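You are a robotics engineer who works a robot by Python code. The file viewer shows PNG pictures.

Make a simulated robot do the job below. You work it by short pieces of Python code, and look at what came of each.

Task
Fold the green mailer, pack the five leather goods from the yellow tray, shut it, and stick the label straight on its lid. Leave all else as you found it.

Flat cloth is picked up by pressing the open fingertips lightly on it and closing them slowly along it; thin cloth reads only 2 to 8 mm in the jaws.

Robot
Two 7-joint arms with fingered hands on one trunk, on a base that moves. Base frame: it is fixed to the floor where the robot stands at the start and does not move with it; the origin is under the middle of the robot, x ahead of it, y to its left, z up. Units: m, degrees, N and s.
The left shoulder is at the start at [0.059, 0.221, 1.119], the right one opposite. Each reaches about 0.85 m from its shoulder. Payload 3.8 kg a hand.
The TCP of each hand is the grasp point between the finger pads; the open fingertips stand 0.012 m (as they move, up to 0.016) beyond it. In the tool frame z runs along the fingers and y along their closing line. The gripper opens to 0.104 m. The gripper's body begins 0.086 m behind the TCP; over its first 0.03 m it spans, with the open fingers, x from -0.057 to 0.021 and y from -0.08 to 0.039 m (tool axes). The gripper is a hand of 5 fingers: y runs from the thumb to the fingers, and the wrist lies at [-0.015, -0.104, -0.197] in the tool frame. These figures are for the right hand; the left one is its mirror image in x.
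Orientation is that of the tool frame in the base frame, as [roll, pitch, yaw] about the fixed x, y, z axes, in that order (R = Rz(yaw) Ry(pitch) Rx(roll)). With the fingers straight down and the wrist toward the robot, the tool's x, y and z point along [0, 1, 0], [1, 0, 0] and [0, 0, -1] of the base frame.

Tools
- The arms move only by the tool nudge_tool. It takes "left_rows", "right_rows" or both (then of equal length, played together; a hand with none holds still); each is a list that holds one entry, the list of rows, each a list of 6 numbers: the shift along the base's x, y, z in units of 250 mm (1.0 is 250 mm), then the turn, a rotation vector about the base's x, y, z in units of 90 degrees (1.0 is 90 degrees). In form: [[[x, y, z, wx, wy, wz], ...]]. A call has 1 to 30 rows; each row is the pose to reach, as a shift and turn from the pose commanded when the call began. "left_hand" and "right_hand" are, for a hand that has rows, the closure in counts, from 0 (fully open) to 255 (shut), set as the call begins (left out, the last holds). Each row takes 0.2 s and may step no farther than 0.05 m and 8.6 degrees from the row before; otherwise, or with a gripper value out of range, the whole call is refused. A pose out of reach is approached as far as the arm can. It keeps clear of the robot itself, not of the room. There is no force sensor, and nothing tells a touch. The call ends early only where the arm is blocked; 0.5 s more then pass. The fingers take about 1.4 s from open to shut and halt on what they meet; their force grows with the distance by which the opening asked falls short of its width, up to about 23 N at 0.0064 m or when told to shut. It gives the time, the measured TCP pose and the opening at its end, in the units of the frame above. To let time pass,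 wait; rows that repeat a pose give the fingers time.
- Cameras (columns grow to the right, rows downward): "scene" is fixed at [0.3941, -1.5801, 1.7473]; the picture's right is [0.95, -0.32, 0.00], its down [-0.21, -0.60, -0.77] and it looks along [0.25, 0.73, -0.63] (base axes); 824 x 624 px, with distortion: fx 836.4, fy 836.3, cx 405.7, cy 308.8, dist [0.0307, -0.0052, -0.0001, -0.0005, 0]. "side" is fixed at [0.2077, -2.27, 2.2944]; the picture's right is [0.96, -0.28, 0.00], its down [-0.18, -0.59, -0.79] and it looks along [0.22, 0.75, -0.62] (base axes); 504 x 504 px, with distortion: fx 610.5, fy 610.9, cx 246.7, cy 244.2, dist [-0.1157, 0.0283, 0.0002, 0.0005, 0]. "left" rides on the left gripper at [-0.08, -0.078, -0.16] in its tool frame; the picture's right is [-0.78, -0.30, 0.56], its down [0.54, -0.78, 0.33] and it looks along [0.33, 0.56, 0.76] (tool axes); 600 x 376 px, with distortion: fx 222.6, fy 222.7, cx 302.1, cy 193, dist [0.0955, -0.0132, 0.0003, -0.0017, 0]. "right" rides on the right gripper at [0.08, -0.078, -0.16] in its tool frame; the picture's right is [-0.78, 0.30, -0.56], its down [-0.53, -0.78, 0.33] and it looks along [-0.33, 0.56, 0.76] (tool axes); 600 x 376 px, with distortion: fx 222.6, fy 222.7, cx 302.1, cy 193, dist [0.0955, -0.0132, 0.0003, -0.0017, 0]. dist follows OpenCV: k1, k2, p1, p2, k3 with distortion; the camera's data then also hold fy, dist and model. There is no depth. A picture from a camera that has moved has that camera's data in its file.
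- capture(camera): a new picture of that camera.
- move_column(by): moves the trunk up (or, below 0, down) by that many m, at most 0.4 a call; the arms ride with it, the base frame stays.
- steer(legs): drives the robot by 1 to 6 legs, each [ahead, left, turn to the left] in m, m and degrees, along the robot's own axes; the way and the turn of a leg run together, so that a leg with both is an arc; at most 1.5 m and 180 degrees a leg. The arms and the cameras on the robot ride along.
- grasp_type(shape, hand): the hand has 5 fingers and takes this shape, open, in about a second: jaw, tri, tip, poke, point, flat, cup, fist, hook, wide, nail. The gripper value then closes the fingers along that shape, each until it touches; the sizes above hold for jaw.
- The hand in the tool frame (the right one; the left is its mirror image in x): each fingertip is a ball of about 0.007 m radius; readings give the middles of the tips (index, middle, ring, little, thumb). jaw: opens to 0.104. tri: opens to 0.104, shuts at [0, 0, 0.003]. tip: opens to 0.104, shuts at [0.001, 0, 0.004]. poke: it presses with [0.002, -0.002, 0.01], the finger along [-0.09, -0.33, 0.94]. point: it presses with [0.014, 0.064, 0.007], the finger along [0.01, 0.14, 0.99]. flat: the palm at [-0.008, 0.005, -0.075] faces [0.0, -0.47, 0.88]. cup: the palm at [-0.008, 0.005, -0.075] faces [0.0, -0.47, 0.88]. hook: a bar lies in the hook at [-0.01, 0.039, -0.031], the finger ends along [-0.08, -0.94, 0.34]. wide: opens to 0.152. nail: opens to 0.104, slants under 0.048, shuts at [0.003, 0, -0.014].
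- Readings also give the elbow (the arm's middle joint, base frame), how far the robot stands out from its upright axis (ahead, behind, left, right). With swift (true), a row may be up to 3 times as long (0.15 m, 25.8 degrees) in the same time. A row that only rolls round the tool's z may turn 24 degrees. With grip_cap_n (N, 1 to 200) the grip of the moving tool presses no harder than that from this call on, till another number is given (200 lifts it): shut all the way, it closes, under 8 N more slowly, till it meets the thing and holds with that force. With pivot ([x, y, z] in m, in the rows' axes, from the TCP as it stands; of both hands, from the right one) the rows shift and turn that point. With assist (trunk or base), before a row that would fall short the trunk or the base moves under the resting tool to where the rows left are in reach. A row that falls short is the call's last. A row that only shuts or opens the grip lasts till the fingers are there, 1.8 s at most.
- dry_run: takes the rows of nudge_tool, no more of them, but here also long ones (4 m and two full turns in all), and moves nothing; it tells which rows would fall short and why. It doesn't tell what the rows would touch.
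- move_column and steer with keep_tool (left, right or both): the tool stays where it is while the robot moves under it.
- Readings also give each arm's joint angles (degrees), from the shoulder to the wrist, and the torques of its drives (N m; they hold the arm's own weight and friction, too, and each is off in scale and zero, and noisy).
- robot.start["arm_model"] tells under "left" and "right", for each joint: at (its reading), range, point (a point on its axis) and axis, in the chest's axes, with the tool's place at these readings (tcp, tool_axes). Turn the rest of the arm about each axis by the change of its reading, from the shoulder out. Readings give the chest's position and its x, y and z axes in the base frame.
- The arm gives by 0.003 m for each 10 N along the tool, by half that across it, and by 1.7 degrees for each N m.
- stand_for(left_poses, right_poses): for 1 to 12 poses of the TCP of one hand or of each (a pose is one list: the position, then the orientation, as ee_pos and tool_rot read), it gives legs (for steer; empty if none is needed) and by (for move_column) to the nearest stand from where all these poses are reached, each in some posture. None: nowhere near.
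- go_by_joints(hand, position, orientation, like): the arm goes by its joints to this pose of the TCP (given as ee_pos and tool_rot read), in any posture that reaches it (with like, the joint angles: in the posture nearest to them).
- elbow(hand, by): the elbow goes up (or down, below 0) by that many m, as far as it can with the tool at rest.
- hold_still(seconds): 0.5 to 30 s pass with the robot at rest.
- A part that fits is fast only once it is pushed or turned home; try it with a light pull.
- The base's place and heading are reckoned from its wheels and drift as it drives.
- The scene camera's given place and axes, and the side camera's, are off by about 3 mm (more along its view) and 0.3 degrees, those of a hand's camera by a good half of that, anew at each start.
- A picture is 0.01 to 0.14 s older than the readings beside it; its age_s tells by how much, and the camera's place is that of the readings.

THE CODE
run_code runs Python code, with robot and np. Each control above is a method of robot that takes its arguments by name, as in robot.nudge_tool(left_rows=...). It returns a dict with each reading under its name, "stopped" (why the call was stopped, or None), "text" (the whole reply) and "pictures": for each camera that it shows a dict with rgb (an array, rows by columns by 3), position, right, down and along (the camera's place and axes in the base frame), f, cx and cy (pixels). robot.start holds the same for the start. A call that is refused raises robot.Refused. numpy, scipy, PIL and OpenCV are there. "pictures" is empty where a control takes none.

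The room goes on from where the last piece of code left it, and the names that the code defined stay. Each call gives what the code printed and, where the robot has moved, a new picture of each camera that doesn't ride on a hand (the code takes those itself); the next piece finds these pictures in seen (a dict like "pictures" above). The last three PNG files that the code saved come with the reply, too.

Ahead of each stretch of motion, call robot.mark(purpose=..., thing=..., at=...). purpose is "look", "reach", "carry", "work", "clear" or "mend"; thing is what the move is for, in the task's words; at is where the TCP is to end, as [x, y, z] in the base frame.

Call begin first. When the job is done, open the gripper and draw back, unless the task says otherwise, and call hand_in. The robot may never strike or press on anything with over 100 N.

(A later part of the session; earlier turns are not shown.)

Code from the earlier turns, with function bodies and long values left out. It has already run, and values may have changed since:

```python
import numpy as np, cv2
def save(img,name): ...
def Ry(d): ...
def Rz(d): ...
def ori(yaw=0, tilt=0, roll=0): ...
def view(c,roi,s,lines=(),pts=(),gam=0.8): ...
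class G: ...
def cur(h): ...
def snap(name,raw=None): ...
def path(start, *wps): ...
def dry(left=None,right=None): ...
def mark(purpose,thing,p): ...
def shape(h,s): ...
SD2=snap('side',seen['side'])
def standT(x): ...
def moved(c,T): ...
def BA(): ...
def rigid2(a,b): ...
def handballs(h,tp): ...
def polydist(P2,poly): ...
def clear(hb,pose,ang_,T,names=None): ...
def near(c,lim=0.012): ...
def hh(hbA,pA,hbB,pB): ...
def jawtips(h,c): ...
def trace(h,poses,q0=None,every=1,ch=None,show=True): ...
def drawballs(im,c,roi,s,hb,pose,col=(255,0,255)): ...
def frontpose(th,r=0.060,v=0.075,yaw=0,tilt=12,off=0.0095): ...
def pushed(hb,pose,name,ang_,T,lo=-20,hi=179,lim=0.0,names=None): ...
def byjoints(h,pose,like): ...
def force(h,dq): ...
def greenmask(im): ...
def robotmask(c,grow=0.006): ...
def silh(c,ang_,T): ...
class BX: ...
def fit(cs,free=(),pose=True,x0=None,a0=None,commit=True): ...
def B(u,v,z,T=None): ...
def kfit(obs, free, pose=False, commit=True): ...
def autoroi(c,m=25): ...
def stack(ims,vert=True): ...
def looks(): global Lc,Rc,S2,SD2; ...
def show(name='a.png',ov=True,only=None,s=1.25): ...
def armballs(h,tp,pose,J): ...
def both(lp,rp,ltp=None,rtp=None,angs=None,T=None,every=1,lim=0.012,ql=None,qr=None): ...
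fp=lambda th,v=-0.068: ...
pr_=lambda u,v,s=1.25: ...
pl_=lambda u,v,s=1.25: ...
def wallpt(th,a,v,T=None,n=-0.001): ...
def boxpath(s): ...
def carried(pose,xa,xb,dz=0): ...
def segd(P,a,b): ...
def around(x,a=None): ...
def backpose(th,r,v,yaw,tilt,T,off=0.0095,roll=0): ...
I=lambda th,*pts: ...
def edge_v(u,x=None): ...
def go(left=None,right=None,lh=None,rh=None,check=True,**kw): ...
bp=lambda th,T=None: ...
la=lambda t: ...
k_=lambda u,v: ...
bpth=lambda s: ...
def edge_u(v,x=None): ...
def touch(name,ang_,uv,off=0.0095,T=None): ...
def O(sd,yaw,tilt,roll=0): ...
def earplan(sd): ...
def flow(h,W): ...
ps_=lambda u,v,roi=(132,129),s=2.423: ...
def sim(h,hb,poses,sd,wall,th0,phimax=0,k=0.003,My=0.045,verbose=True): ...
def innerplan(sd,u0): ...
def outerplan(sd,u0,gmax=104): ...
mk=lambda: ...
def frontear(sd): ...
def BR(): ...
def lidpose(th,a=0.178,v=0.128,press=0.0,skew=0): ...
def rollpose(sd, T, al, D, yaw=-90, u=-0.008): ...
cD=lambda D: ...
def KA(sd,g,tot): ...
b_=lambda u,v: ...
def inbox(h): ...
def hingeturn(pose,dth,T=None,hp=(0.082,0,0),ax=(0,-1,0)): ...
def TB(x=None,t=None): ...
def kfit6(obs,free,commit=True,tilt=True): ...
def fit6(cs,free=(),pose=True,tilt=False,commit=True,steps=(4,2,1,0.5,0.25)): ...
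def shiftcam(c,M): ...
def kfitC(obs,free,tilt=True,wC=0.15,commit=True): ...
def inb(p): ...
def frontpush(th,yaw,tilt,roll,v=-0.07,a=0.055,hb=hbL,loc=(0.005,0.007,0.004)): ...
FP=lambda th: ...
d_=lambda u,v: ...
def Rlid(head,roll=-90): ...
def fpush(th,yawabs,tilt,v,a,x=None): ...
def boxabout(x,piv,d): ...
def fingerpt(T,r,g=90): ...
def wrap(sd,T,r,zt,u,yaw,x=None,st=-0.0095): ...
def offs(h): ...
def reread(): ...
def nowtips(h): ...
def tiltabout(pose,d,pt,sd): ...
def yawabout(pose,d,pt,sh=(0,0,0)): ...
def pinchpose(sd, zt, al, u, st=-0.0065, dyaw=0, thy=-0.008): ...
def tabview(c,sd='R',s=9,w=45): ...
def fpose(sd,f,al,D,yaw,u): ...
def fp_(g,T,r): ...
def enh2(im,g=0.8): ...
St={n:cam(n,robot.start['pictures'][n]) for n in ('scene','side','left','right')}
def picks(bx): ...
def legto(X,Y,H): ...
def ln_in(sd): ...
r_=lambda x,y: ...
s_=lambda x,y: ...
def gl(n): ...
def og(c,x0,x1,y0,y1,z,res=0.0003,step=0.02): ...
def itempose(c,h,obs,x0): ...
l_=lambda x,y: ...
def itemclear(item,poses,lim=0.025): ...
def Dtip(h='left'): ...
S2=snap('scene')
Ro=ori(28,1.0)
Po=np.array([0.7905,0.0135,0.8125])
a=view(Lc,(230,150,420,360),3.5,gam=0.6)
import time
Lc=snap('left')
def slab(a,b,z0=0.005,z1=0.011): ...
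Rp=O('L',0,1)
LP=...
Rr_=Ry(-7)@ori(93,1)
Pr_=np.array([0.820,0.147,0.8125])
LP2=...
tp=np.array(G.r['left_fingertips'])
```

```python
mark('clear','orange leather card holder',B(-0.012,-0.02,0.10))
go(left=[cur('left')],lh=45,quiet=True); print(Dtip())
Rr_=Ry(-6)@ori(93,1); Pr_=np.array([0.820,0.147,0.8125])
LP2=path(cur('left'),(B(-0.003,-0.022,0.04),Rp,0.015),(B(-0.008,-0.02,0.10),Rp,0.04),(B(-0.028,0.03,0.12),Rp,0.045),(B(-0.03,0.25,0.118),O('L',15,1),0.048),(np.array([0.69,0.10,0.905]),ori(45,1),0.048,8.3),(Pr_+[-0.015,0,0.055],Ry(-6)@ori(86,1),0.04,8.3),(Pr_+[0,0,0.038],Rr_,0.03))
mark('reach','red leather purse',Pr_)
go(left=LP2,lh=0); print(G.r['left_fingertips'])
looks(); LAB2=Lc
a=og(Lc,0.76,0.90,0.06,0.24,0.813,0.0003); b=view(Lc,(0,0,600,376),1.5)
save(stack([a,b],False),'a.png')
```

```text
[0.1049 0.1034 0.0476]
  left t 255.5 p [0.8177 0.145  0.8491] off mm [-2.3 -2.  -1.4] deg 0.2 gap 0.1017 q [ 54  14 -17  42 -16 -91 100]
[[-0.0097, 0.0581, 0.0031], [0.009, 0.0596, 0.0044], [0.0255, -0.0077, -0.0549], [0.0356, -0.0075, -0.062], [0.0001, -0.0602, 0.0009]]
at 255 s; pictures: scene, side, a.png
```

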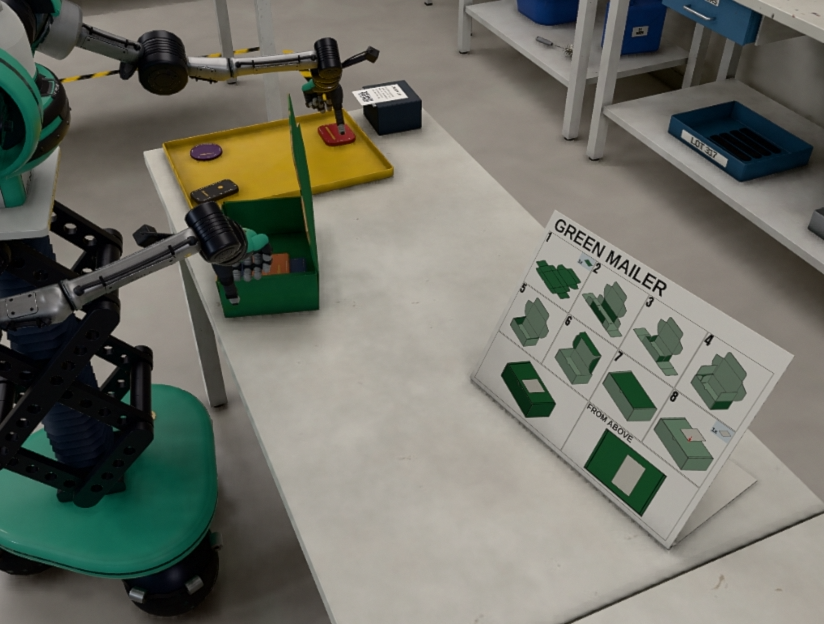

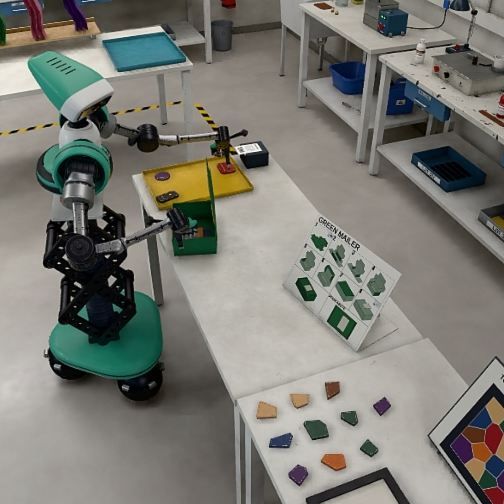

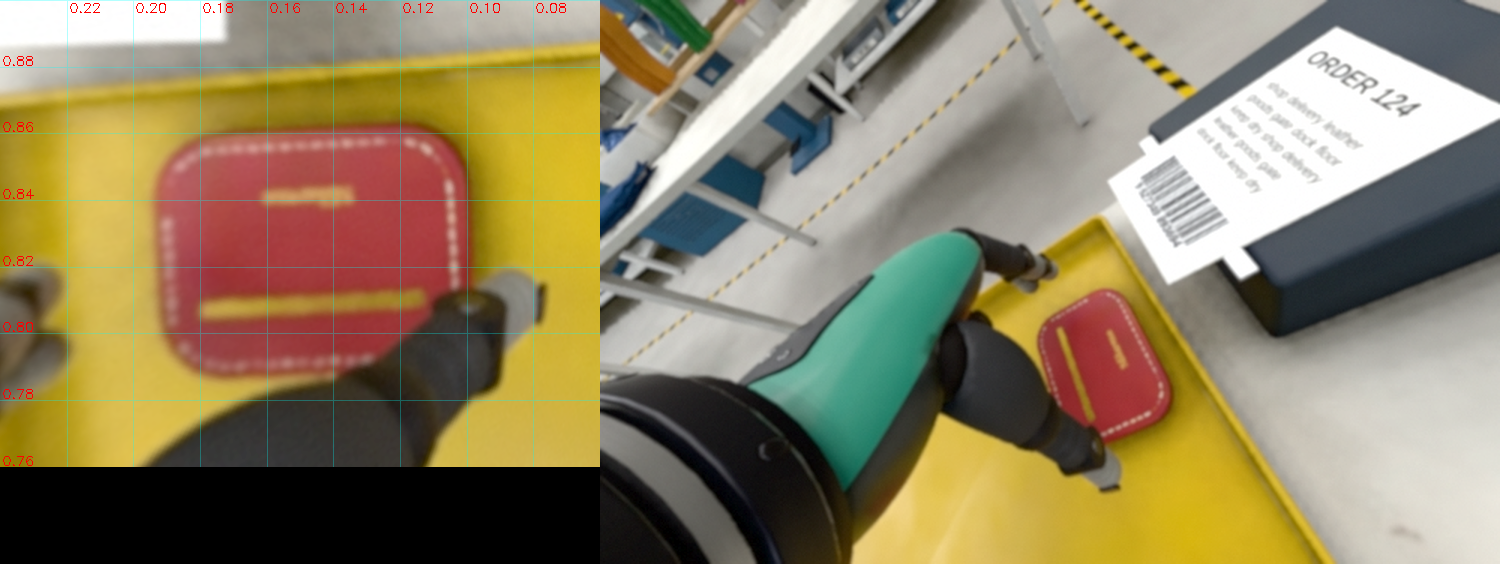

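```python
Rr_=Ry(-6.5)@ori(92.7,1); Pr_=np.array([0.8225,0.1472,0.8130])
LP=path(cur('left'),(Pr_+[0,0,0.014],Rr_,0.014),(Pr_,Rr_,0.007)); dry(left=LP)
go(left=LP); print(G.r['left_fingertips'])
Lc=snap('left'); a=view(Lc,(230,150,420,360),3.5,gam=0.6)
go(left=[(Pr_,Rr_)]*5,lh=255,grip_cap_n=7); print(G.r['left_fingertips'],Dtip())
if 0.098<Dtip()[0]<0.108:
    mark('carry','red leather purse',B(0,-0.022,0.026))
    go(left=path(cur('left'),(Pr_+[-0.001,0,0.012],Rr_,0.006),(Pr_+[-0.005,0,0.028],Rr_,0.009))); print(G.r['left_fingertips'],Dtip())
Lc=snap('left'); save(stack([a,view(Lc,(230,150,420,360),3.5,gam=0.6)],False),'a.png')
```

```text
dry: every row is in reach
left fingertips at the last pose, as now bent (base frame): [[0.837, 0.2, 0.813], [0.819, 0.2, 0.81], [0.799, 0.133, 0.866], [0.788, 0.131, 0.872], [0.833, 0.082, 0.813]]
  left t 256.7 p [0.8204 0.1462 0.816 ] off mm [-2.1 -1.   3. ] deg 0.2 gap 0.1017 q [ 57  12 -18  30 -17 -82 104]
[[-0.0097, 0.0581, 0.0031], [0.0086, 0.0601, 0.0039], [0.0255, -0.0077, -0.0549], [0.0356, -0.0075, -0.062], [0.0001, -0.0602, 0.0009]]
  left t 258.4 p [0.8207 0.1466 0.8163] off mm [-1.8 -0.6  3.3] deg 0.2 gap 0.0948 q [ 57  12 -18  30 -17 -82 104]
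[[-0.0091, 0.0534, 0.005], [0.0093, 0.0529, 0.0044], [0.0246, -0.0066, -0.0586], [0.0361, -0.0082, -0.0662], [-0.0003, -0.0532, 0.0035]] [0.1066 0.1061 0.0466]
  left t 259.7 p [0.8157 0.147  0.8407] off mm [-1.8 -0.2 -0.3] deg 0.4 gap 0.0951 q [ 53  14 -16  42 -16 -90 101]
[[-0.0091, 0.0534, 0.005], [0.0096, 0.0524, 0.0031], [0.0261, -0.0044, -0.0653], [0.0371, -0.0048, -0.0709], [0.0004, -0.0535, 0.0035]] [0.1069 0.1059 0.0491]
at 260 s; pictures: scene, side, a.png
```

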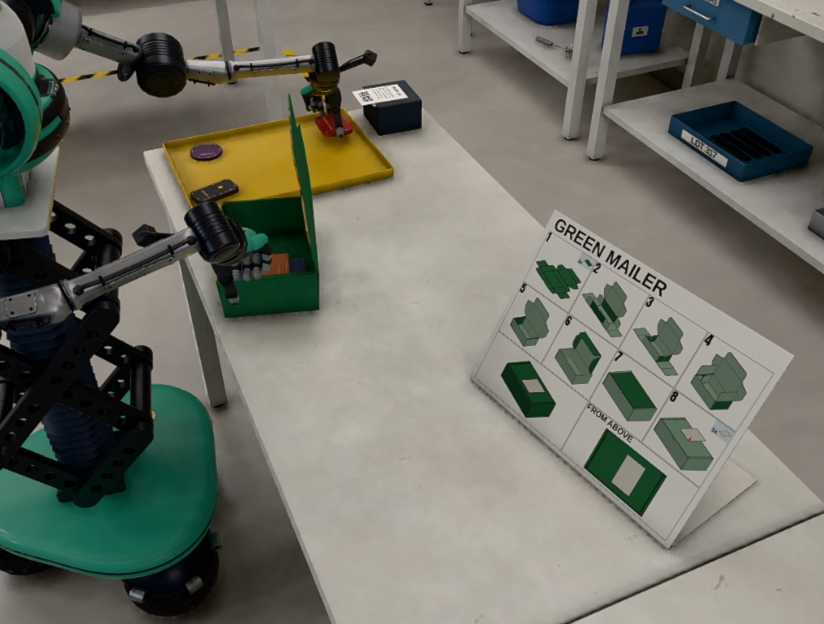

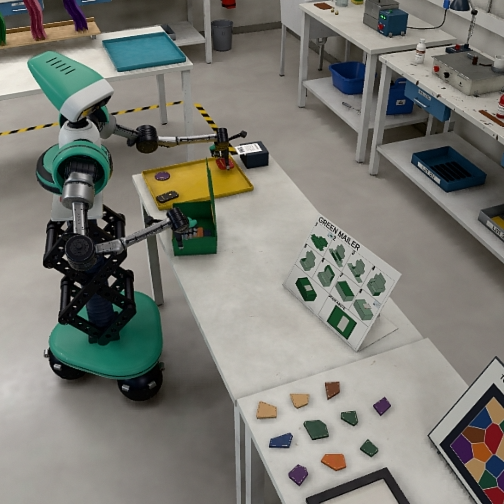

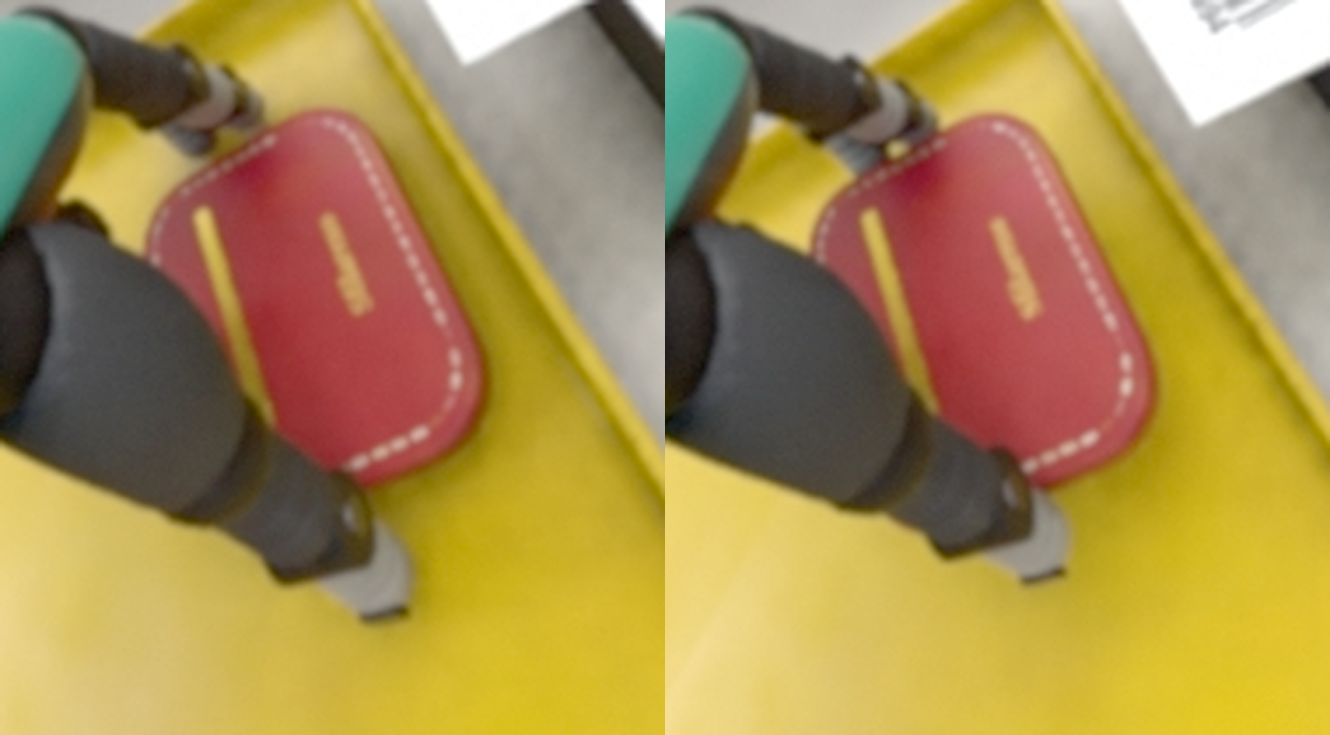

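```python
Yr=lambda y:Rz(y-92.7)@Rr_
Rp=Yr(BX.x[2])
LP=path(cur('left'),(np.array([0.79,0.14,0.875]),Yr(80),0.03,8.3),(np.array([0.69,0.09,0.905]),Yr(40),0.045,8.3),(B(-0.03,0.27,0.118),Yr(0),0.045,8.3),(B(-0.032,0.17,0.118),Rp,0.045),(B(-0.022,0.0,0.116),Rp,0.045),(B(-0.006,-0.020,0.095),Rp,0.03),(B(-0.002,-0.022,0.045),Rp,0.028),(B(-0.001,-0.022,0.0235),Rp,0.011))
print(len(LP)); Q=both(LP,None,lim=0.025,every=1); itemclear(slab(0.076,0.094,0,0.012),LP)
```

```text
23
0   L[] R[]
1   L[] R[]
2   L[] R[]
3   L[] R[]
4   L[] R[]
5   L[] R[]
6   L[] R[]
7   L[] R[]
8   L[] R[]
9   L[] R[]
10   L[] R[]
11   L[] R[]
12   L[] R[]
13   L[] R[]
14   L[] R[]
15   L[] R[]
16   L[] R[]
17   L[lid:mid1 24] R[]
18   L[lid:mid1 12 front:th3 22] R[]
19   L[lid:mid1 11 front:th3 20 back:mid2 22] R[]
20   L[lid:mid1 12 back:mid1 14 front:th3 21] R[]
21   L[back:mid1 12 lid:mid1 13 front:th3 21 base:th3 22 table:th3 24] R[]
22   L[base:th3 11 back:mid1 12 table:th3 13 lid:mid1 16 front:th3 21] R[]
end q [ 28   9 -62 101  -3 -79  62] [-15  63  11 119  98 -71 -58]
0  | 1  | 2  | 3  | 4  | 5  | 6  | 7  | 8  | 9  | 10  | 11  | 12  | 13  | 14  | 15 topL:it 21 inL:it 23 outL:it 24 | 16  | 17  | 18  | 19  | 20  | 21 base:it 17 table:it 19 | 22 base:it 7 table:it 9 |
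at 260 s; pictures: none, as the robot has not moved
```

```python
LP=path(cur('left'),(np.array([0.79,0.14,0.875]),Yr(80),0.03,8.3),(np.array([0.69,0.09,0.905]),Yr(40),0.045,8.3),(B(-0.03,0.27,0.12),Yr(0),0.045,8.3),(B(-0.032,0.17,0.12),Rp,0.045),(B(-0.024,0.0,0.118),Rp,0.045),(B(-0.010,-0.020,0.095),Rp,0.03),(B(-0.005,-0.022,0.045),Rp,0.028),(B(-0.003,-0.022,0.0235),Rp,0.011))
go(left=LP); print(G.r['left_fingertips'],Dtip(),inbox('left')[0])
looks(); show(ov=False)
Rq=ori(-55,1); Pq=np.array([0.523,0.1635,0.8125])
LP2=path(cur('left'),(B(-0.005,-0.022,0.045),Rp,0.015),(B(-0.010,-0.02,0.105),Rp,0.04),(B(-0.03,0.03,0.122),O('L',-8,1),0.045),(B(-0.06,0.23,0.118),O('L',-35,1),0.048),(Pq+[0,-0.03,0.065],Rq,0.048),(Pq+[0,0,0.036],Rq,0.03))
tp=np.array(G.r['left_fingertips']); tp[:2,1]=0.059; tp[4,1]=-0.06
print(len(LP2)); Q=both(LP2,None,ltp=tp,lim=0.025,every=1); q,Js=trace('left',LP2+[(Pq,Rq)],every=4)
```

```text
left t 264.7 p [ 0.5601 -0.3391  0.8316] off mm [-2.1 -2.6  6.1] deg 0.2 gap 0.0001 q [ 24   6 -58 102  -7 -80  57]
[[-0.0084, 0.0038, 0.0035], [0.0087, 0.0012, 0.0015], [0.0255, -0.0074, -0.0593], [0.0357, -0.008, -0.0655], [-0.0013, -0.0052, 0.0036]] [ 0.009   0.0064 -0.0022] [-0.0045 -0.0249  0.0296]
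scene roi (191, 67, 344, 340) scale 3.200
15
0   L[front:th3 12 lid:mid1 12 back:mid1 12] R[]
1   L[front:th3 11 lid:mid1 12 back:mid2 19] R[]
2   L[lid:mid1 11 front:th3 19] R[]
3   L[lid:mid1 22] R[]
4   L[] R[]
5   L[] R[]
6   L[] R[]
7   L[] R[]
8   L[] R[]
9   L[] R[]
10   L[] R[]
11   L[] R[]
12   L[] R[]
13   L[] R[]
14   L[] R[]
end q [ 38 102 -75 111 138 -28 -81] [-14  63  11 119  98 -71 -58]
0 [ 24   7 -58 103  -6 -81  56] err 0.000 0.0 elb [0.33 0.01 0.96] wr [ 0.46 -0.28  1.03]
4 [ 29  20 -53 125   8 -93  43] err 0.000 0.0 elb [0.36 0.08 0.98] wr [ 0.45 -0.2   1.12]
8 [ 15  68 -29 134  56 -56  11] err 0.000 0.0 elb [0.29 0.28 1.11] wr [0.49 0.02 1.11]
12 [ 23 106 -57 122 127 -22 -61] err 0.000 0.0 elb [0.24 0.3  1.28] wr [0.48 0.2  1.08]
15 [ 39  97 -80 107 140 -25 -85] err 0.000 0.0 elb [0.24 0.31 1.24] wr [0.47 0.26 1.01]
at 265 s; pictures: scene, side, a.png
```

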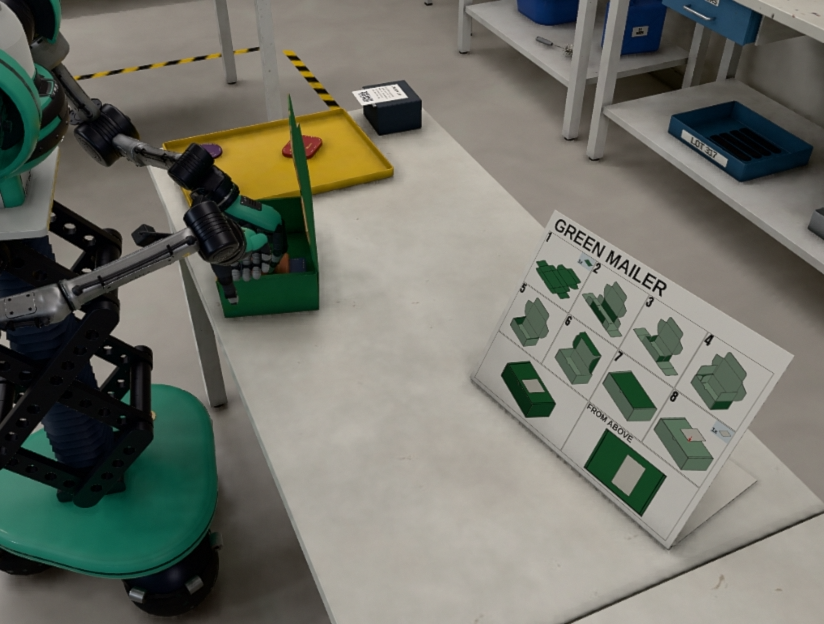

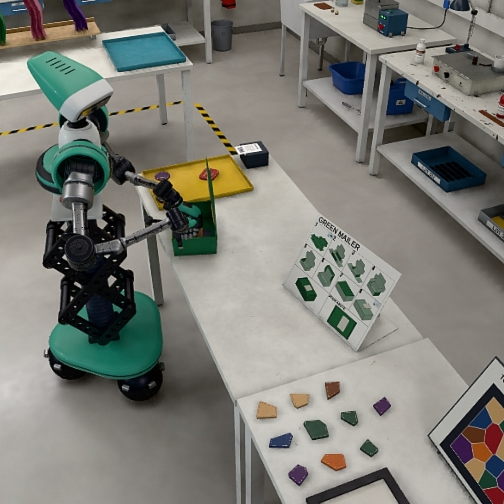

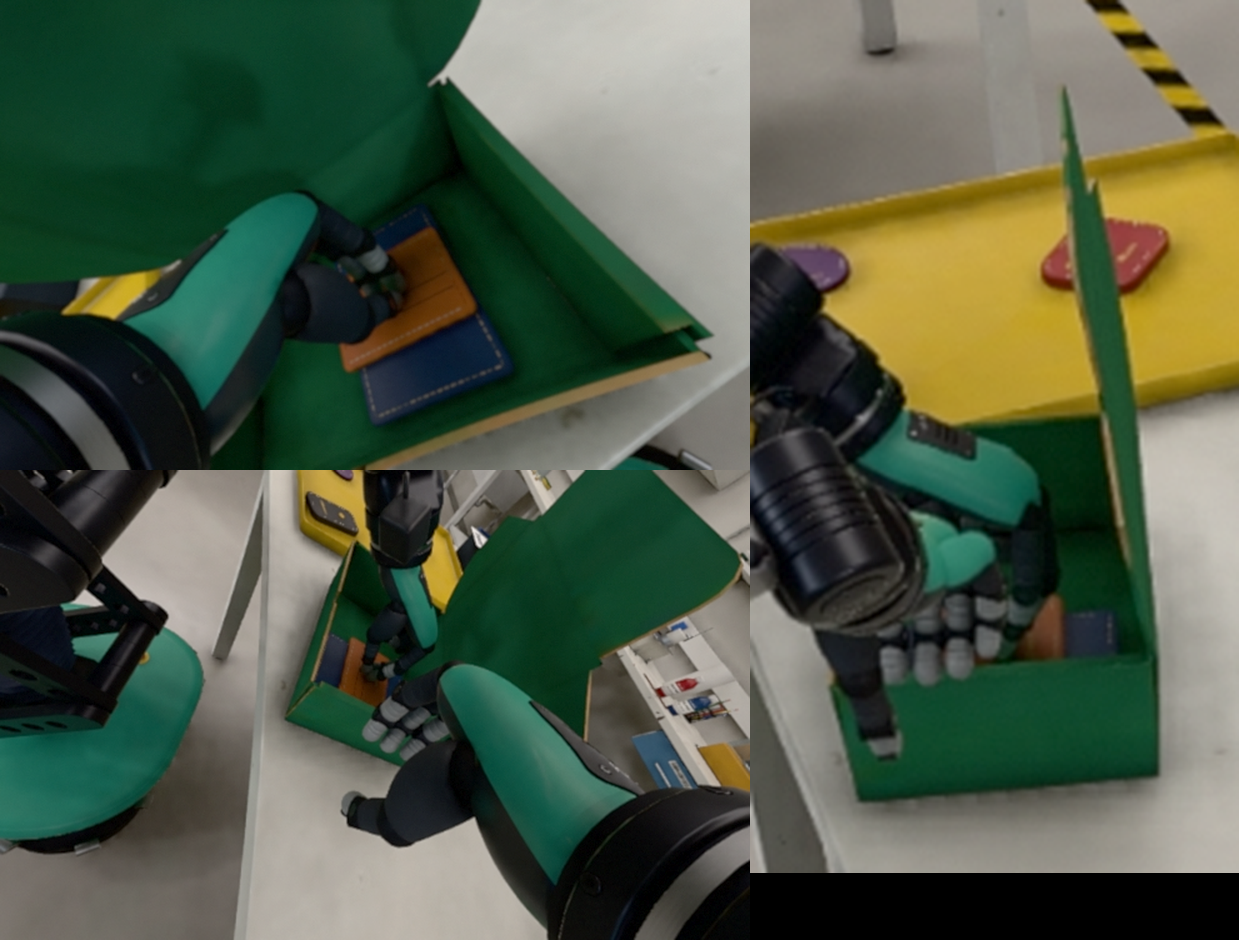

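```python
a=og(S2,0.64,0.84,0.02,0.22,0.813,0.0003); b=og(SD2,0.64,0.84,0.02,0.22,0.813,0.0003)
save(stack([a,b],False),'a.png')
# thickness from the close hand pictures
save(stack([view(LAB2,(280,170,400,310),5,gam=0.7),view(St['scene'],(305,112,370,157),12,gam=0.7)],False),'b.png')
```

```text
at 265 s; pictures: a.png, b.png
```

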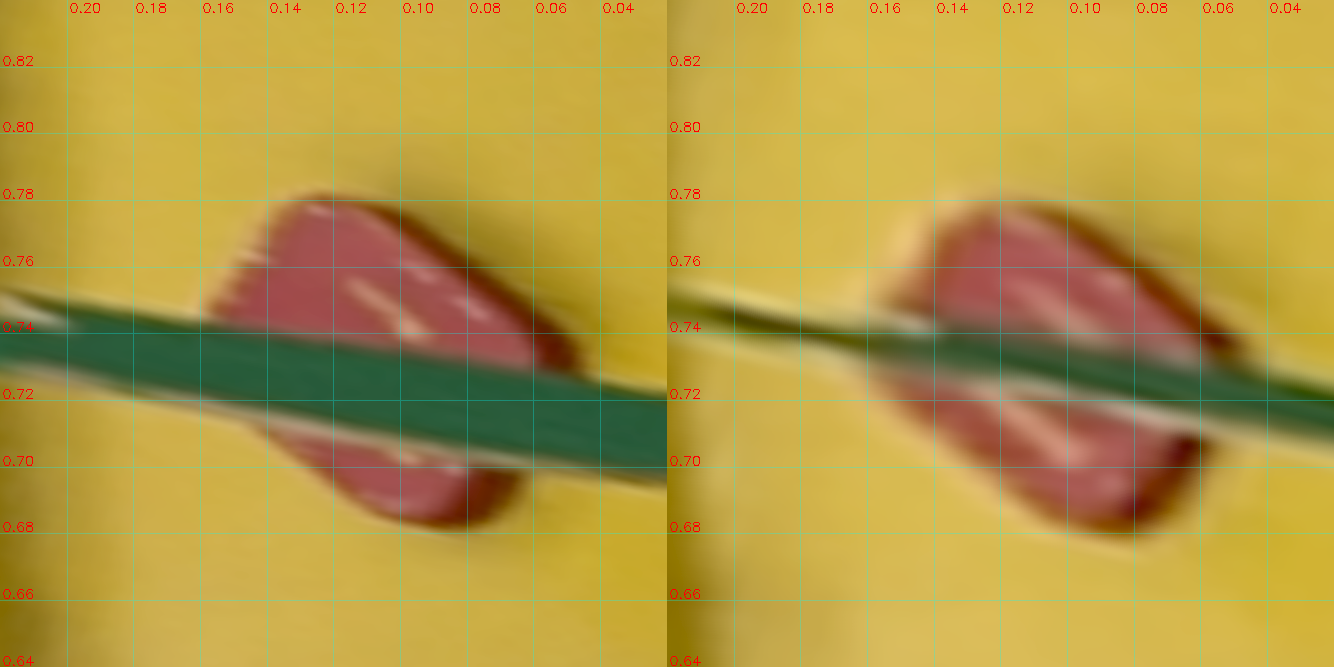

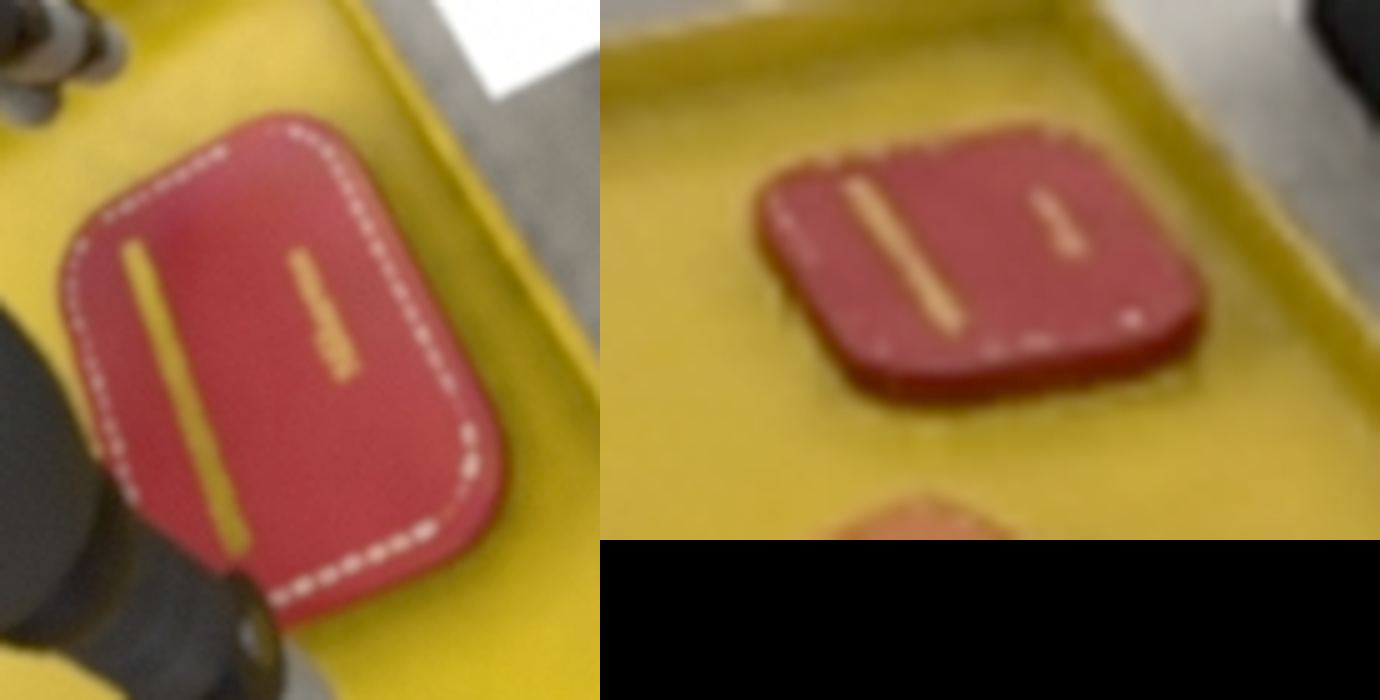

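```python
Rq=ori(-37,1); Pq=np.array([0.732,0.110,0.812])
LP2=path(cur('left'),(B(-0.005,-0.022,0.05),Rp,0.025),(B(-0.010,-0.02,0.105),Rp,0.04),(B(-0.03,0.03,0.122),O('L',-5,1),0.045),(B(-0.03,0.26,0.118),O('L',-15,1),0.048),(Pq+[-0.03,-0.015,0.065],Rq,0.048),(Pq+[0,0,0.036],Rq,0.03))
tp=np.array(G.r['left_fingertips']); tp[:2,1]=0.052; tp[4,1]=-0.052
Q=both(LP2,None,ltp=tp,lim=0.025,every=2)
mark('mend','red leather purse',Pq)
go(left=LP2,lh=38)
looks()
a=og(Lc,0.66,0.80,0.03,0.19,0.8135,0.0003); b=view(Lc,(0,0,600,376),1.5)
save(stack([a,b],False),'a.png')
```

```text
0   L[lid:mid1 13 back:mid1 17 front:th3 20] R[]
2   L[lid:mid1 20] R[]
4   L[] R[]
6   L[] R[]
8   L[] R[]
10   L[] R[]
12   L[] R[]
13   L[] R[]
end q [ 28  56 -28  82  77 -52 -30] [-14  63  11 119  98 -71 -58]
  left t 268.0 p [0.7308 0.1074 0.8491] off mm [-1.2 -2.6  1.1] deg 0.3 gap 0.0887 q [ 24  52 -20  83  72 -57 -30]
at 268 s; pictures: scene, side, a.png
```

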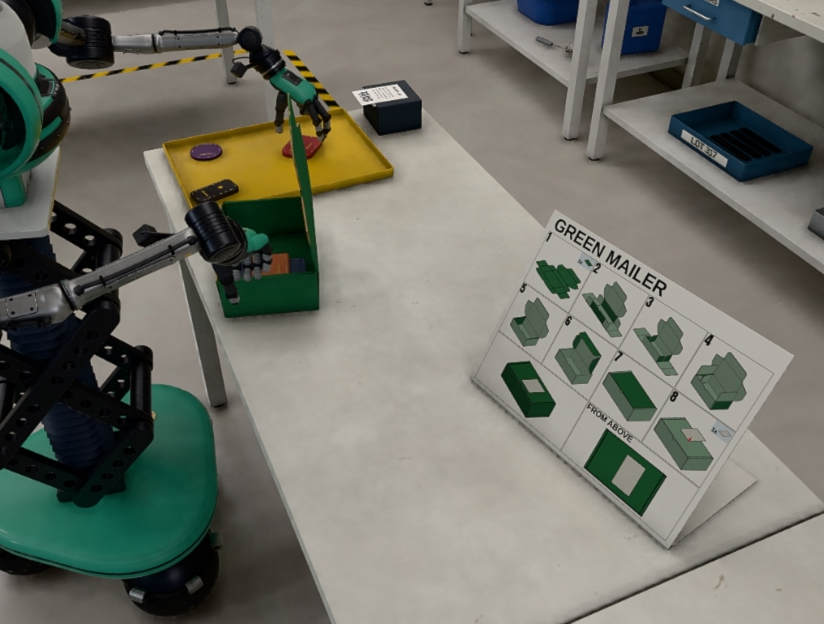

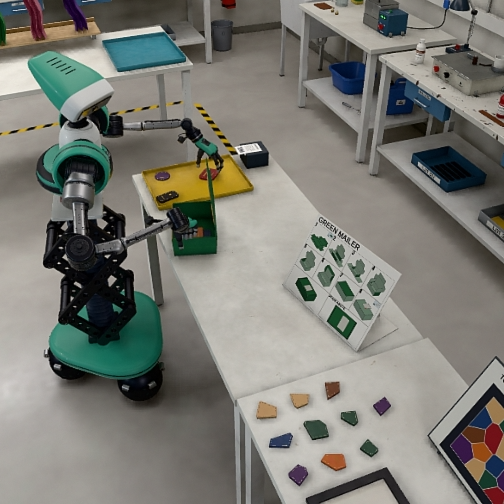

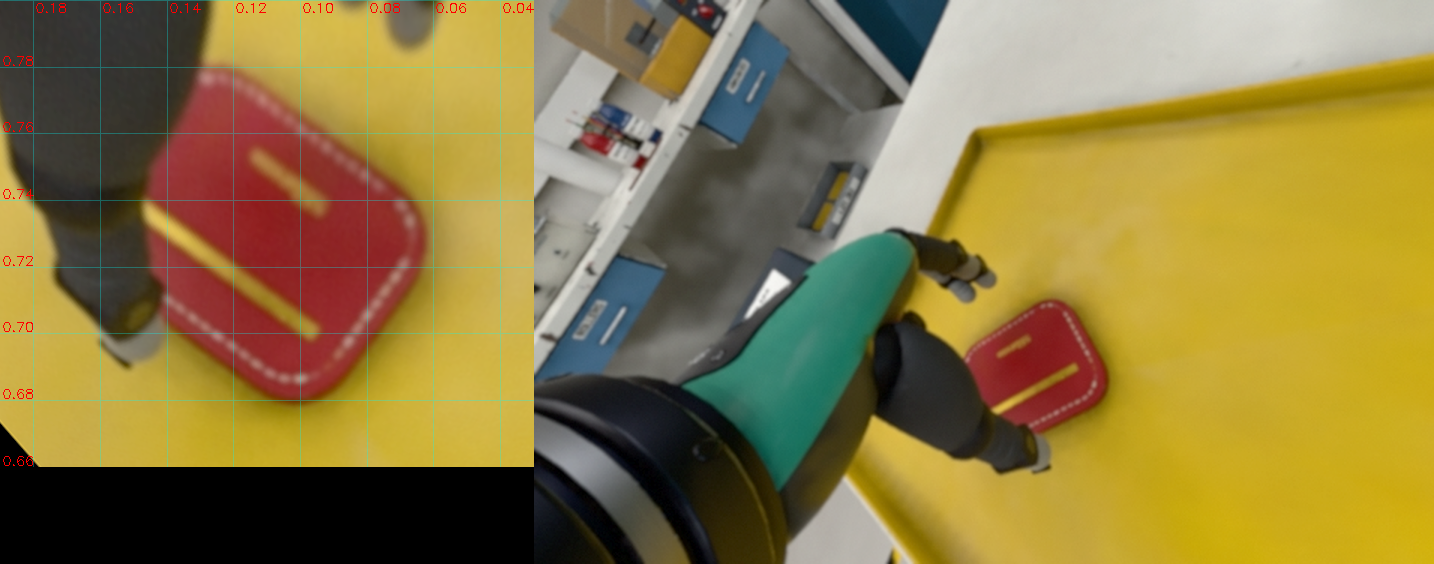

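```python
Rq=ori(-36.2,1); Pq=np.array([0.733,0.115,0.8115])
go(left=path(cur('left'),(Pq+[0,0,0.014],Rq,0.014),(Pq,Rq,0.007))); print(G.r['left_fingertips'])
go(left=[(Pq,Rq)]*6,lh=255,grip_cap_n=13); print(G.r['left_fingertips'],Dtip())
Lc=snap('left'); a=view(Lc,(230,150,420,360),3.5,gam=0.6)
if 0.078<Dtip()[0]<0.092:
    mark('carry','red leather purse',B(0,-0.022,0.029))
    go(left=path(cur('left'),(Pq+[-0.001,0,0.012],Rq,0.006),(Pq+[-0.005,-0.002,0.028],Rq,0.009))); print(G.r['left_fingertips'],Dtip())
Lc=snap('left'); save(stack([a,view(Lc,(230,150,420,360),3.5,gam=0.6)],False),'a.png')
```

```text
left t 269.2 p [0.7316 0.1143 0.8145] off mm [-1.4 -0.7  3. ] deg 0.1 gap 0.0886 q [ 23  49 -20  78  72 -53 -34]
[[-0.0094, 0.0513, 0.0046], [0.0081, 0.0512, 0.0041], [0.0248, -0.0069, -0.0548], [0.0358, -0.0085, -0.062], [0.0003, -0.0521, 0.0035]]
  left t 270.9 p [0.731  0.1144 0.8153] off mm [-2.  -0.6  3.8] deg 0.4 gap 0.0682 q [ 23  49 -21  78  71 -54 -34]
[[-0.0094, 0.0394, 0.0041], [0.0085, 0.0401, 0.0043], [0.0248, -0.007, -0.0581], [0.0358, -0.0082, -0.0644], [0.0009, -0.0441, 0.0029]] [0.0835 0.0842 0.0371]
  left t 272.1 p [0.7258 0.1122 0.8411] off mm [-2.2 -0.8  1.6] deg 0.3 gap 0.0679 q [ 22  52 -19  84  72 -55 -30]
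[[-0.0094, 0.0394, 0.0041], [0.008, 0.0396, 0.0045], [0.025, -0.0034, -0.0667], [0.0368, -0.0042, -0.0702], [0.0009, -0.0441, 0.0029]] [0.0835 0.0837 0.0407]
at 272 s; pictures: scene, side, a.png
```

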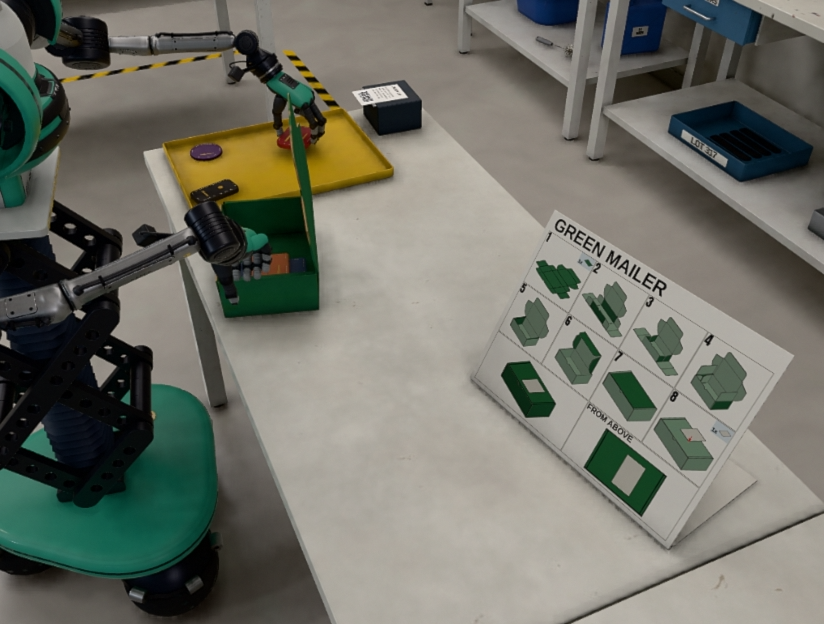

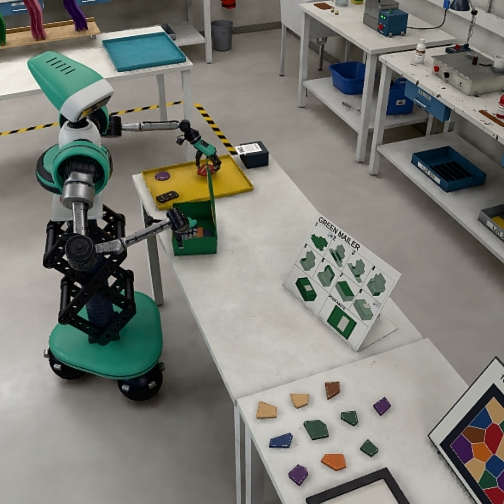

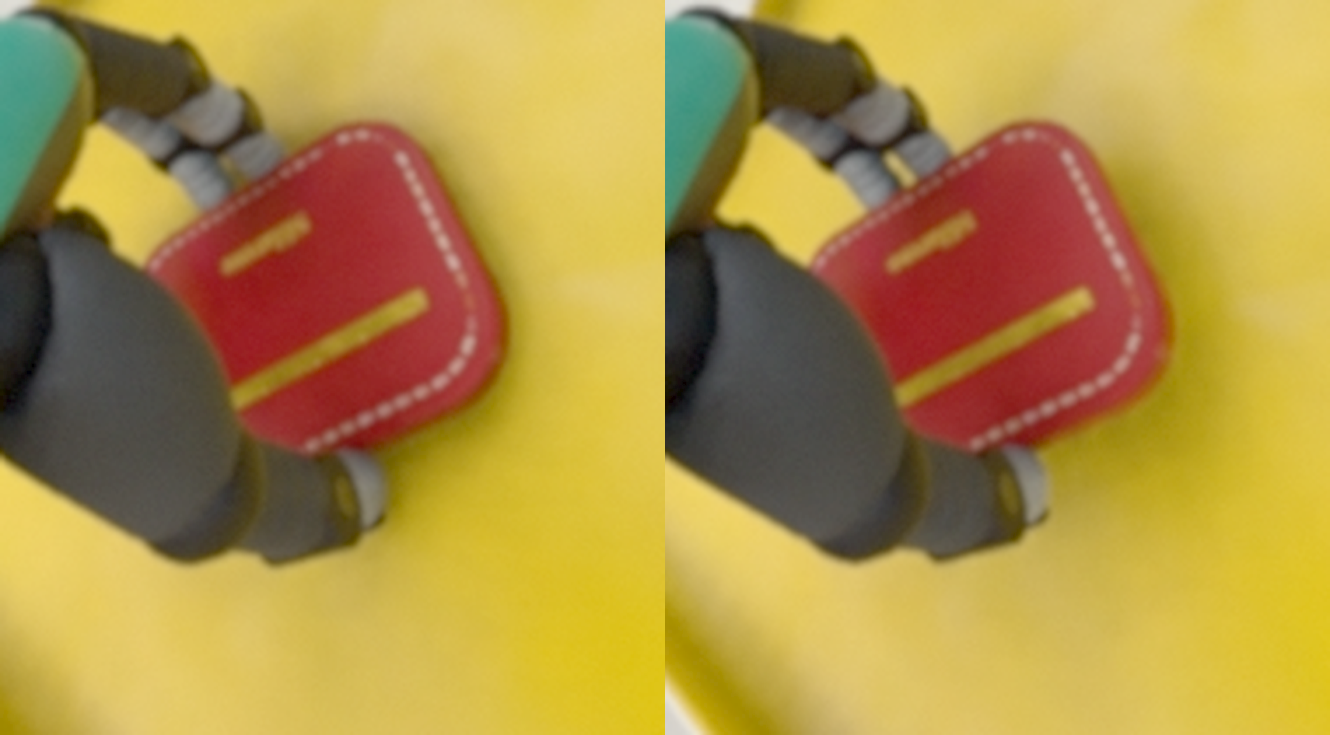

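```python
Rp=O('L',0,1)
LP=path(cur('left'),(np.array([0.70,0.09,0.875]),ori(-33,1),0.028),(B(-0.025,0.28,0.116),O('L',-8,1),0.04),(B(-0.032,0.17,0.118),Rp,0.04),(B(-0.024,0.0,0.116),Rp,0.04),(B(-0.008,-0.020,0.095),Rp,0.03),(B(-0.002,-0.022,0.048),Rp,0.025),(B(0.001,-0.022,0.026),Rp,0.011))
Q=both(LP,None,lim=0.018,every=3); itemclear(slab(0.094,0.076,0,0.012),LP,0.02)
go(left=LP); print(G.r['left_fingertips'],Dtip(),inbox('left')[0])
looks(); show(ov=False)
```

```text
0   L[] R[]
3   L[] R[]
6   L[] R[]
9   L[] R[]
12   L[] R[]
15 hh 50 cam/idx1  L[lid:mid1 18] R[]
17 hh 45 cam/idx1  L[base:th3 14 back:mid1 15 table:th3 16] R[]
end q [ 33   7 -67  98  -4 -85  62] [-14  63  11 119  98 -71 -58]
0  | 1  | 2  | 3  | 4  | 5  | 6  | 7  | 8  | 9  | 10  | 11  | 12  | 13  | 14  | 15  | 16  | 17 base:it 13 table:it 15 | 
  left t 276.1 p [ 0.5639 -0.3391  0.8307] off mm [-2.2 -1.7  2.7] deg 0.2 gap 0.0675 q [ 27   4 -62  99  -8 -85  56]
[[-0.0094, 0.0394, 0.0041], [0.009, 0.0399, 0.0038], [0.025, -0.0034, -0.0667], [0.0368, -0.0042, -0.0702], [-0.0008, -0.0443, 0.0029]] [0.0837 0.0842 0.0409] [-0.0008 -0.0241  0.0287]
scene roi (191, 67, 344, 340) scale 3.200
at 276 s; pictures: scene, side, a.png
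```

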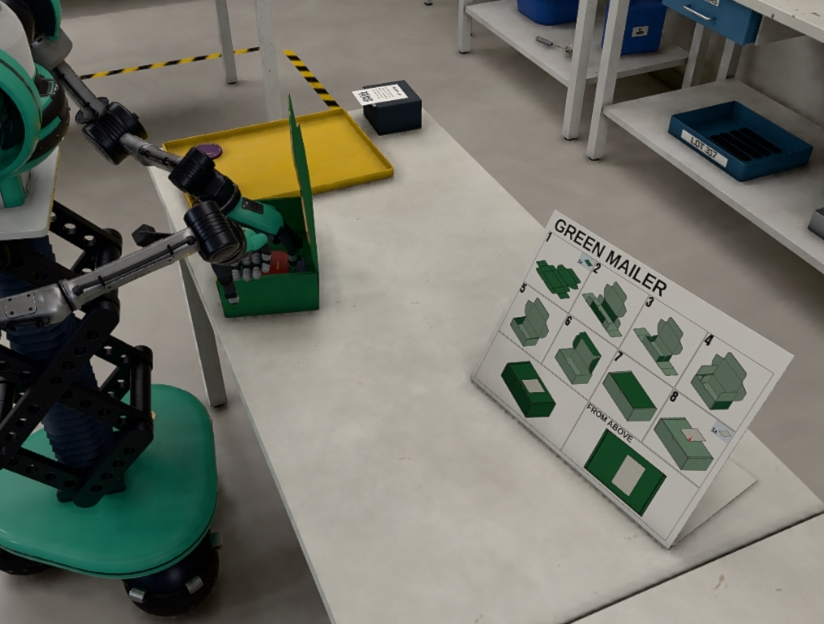

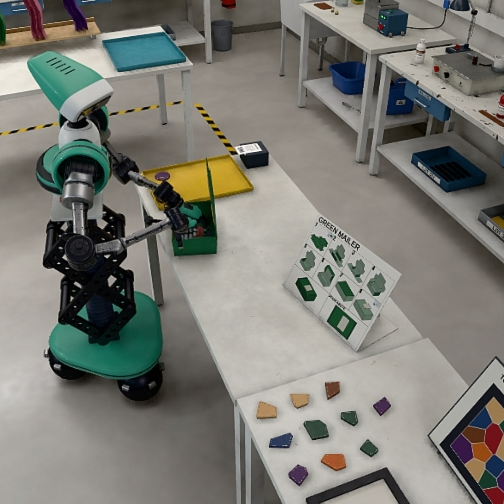

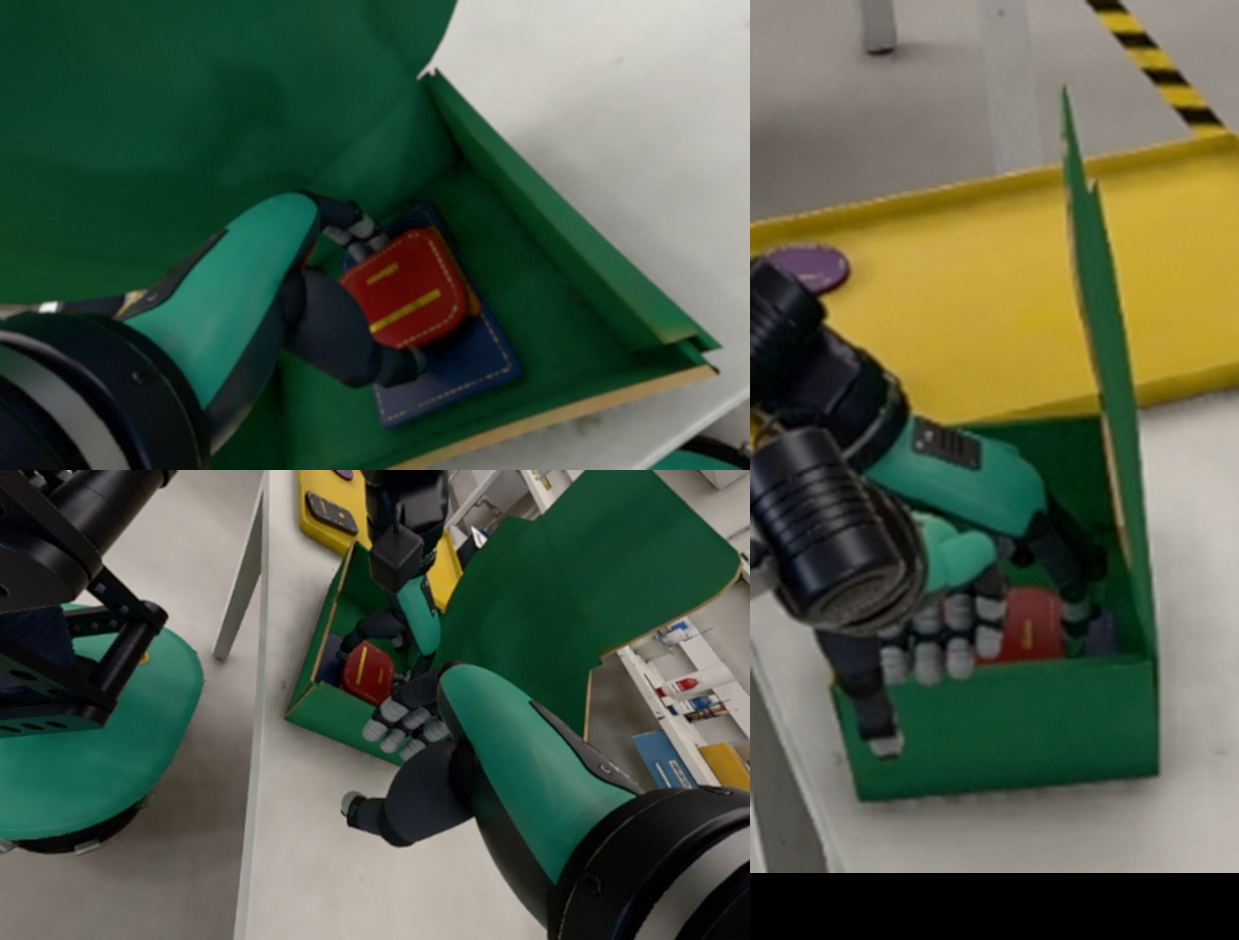

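```python
Pq=np.array([0.524,0.1645,0.8125])
for yw in (-25,-40,-55,-85):
    Rq=ori(yw,1)
    LP2=path(cur('left'),(B(-0.002,-0.022,0.05),Rp,0.02),(B(-0.010,-0.02,0.105),Rp,0.04),(B(-0.03,0.03,0.122),O('L',-8,1),0.045),(B(-0.04,0.23,0.115),ori(max(yw,-50),1),0.048),(Pq+[0.01,-0.04,0.06],Rq,0.048),(Pq+[0,0,0.036],Rq,0.03))
    print(yw,len(LP2)); q,Js=trace('left',LP2+[(Pq,Rq)],every=4)
```

```text
-25 15
0 [ 28   4 -61 101  -8 -87  56] err 0.000 0.0 elb [0.35 0.   0.97] wr [ 0.46 -0.3   1.04]
4 [ 28  23 -52 126   8 -93  44] err 0.000 0.0 elb [0.35 0.09 0.98] wr [ 0.46 -0.19  1.12]
8 [ 12  62 -29 135  36 -66  36] err 0.000 0.0 elb [0.29 0.26 1.08] wr [ 0.48 -0.    1.11]
12 [  5 111 -46 130  20 -12  70] err 0.000 0.0 elb [0.26 0.29 1.31] wr [0.45 0.17 1.07]
15 [ 20 102 -67 118  10  -4  70] err 0.000 0.0 elb [0.24 0.31 1.27] wr [0.43 0.22 1.01]
-40 15
0 [ 28   4 -61 101  -8 -87  56] err 0.000 0.0 elb [0.35 0.   0.97] wr [ 0.46 -0.3   1.04]
4 [ 28  24 -52 126  11 -91  42] err 0.000 0.0 elb [0.35 0.1  0.98] wr [ 0.46 -0.18  1.12]
8 [ 14  66 -29 132  50 -57  18] err 0.000 0.0 elb [0.29 0.27 1.1 ] wr [0.5  0.02 1.11]
12 [-16 122 -31 125  72   8  16] err 0.000 0.0 elb [0.31 0.26 1.35] wr [0.46 0.19 1.07]
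15 [-26 114 -31 112  57  15  22] err 0.000 0.0 elb [0.31 0.28 1.31] wr [0.45 0.25 1.01]
-55 15
0 [ 28   4 -61 101  -8 -87  56] err 0.000 0.0 elb [0.35 0.   0.97] wr [ 0.46 -0.3   1.04]
4 [ 28  24 -51 127  12 -90  40] err 0.000 0.0 elb [0.36 0.1  0.99] wr [ 0.46 -0.18  1.12]
8 [ 17  68 -30 129  62 -54   2] err 0.000 0.0 elb [0.29 0.27 1.11] wr [0.52 0.03 1.11]
12 [ 19 104 -52 119 128 -23 -64] err 0.000 0.0 elb [0.25 0.3  1.28] wr [0.49 0.21 1.07]
15 [ 36  97 -77 107 141 -25 -86] err 0.000 0.0 elb [0.24 0.31 1.24] wr [0.47 0.26 1.01]
-85 15
0 [ 28   4 -61 101  -8 -87  56] err 0.000 0.0 elb [0.35 0.   0.97] wr [ 0.46 -0.3   1.04]
4 [ 28  25 -51 127  13 -89  40] err 0.000 0.0 elb [0.35 0.11 0.99] wr [ 0.46 -0.18  1.12]
8 [ 17  68 -30 128  66 -53  -4] err 0.000 0.0 elb [0.29 0.28 1.12] wr [0.52 0.04 1.11]
12 [  6  95 -32 108 130 -48 -87] err 0.000 0.0 elb [0.27 0.3  1.24] wr [0.54 0.22 1.07]
15 [   7   89  -40   95  133  -52 -102] err 0.000 0.0 elb [0.27 0.3  1.2 ] wr [0.53 0.27 1.01]
at 276 s; pictures: none, as the robot has not moved
```

```python
mark('clear','red leather purse',B(-0.010,-0.02,0.105))
go(left=[cur('left')],lh=42,quiet=True); print(Dtip())
Rq=ori(-85,1); Pq=np.array([0.5235,0.1655,0.8115])
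LP2=path(cur('left'),(B(-0.002,-0.022,0.05),Rp,0.02),(B(-0.010,-0.02,0.105),Rp,0.04),(B(-0.03,0.03,0.122),O('L',-10,1),0.045),(B(-0.04,0.23,0.115),ori(-55,1),0.048),(Pq+[0.008,-0.04,0.06],Rq,0.048),(Pq+[0,0,0.036],Rq,0.03))
mark('reach','purple leather coaster',Pq)
go(left=LP2,lh=50)
looks()
a=og(Lc,0.45,0.59,0.09,0.24,0.809,0.0003); b=og(Lc,0.45,0.59,-0.09,0.06,0.815,0.0003); c_=view(Lc,(0,0,600,376),1.25)
save(stack([a,b,c_],False),'a.png')
```

```text
[0.1029 0.1027 0.0463]
  left t 281.3 p [0.5208 0.1649 0.8495] off mm [-2.7 -0.6  2. ] deg 0.3 gap 0.0828 q [  -5   97  -29  100  141  -50 -104]
at 281 s; pictures: scene, side, a.png
```

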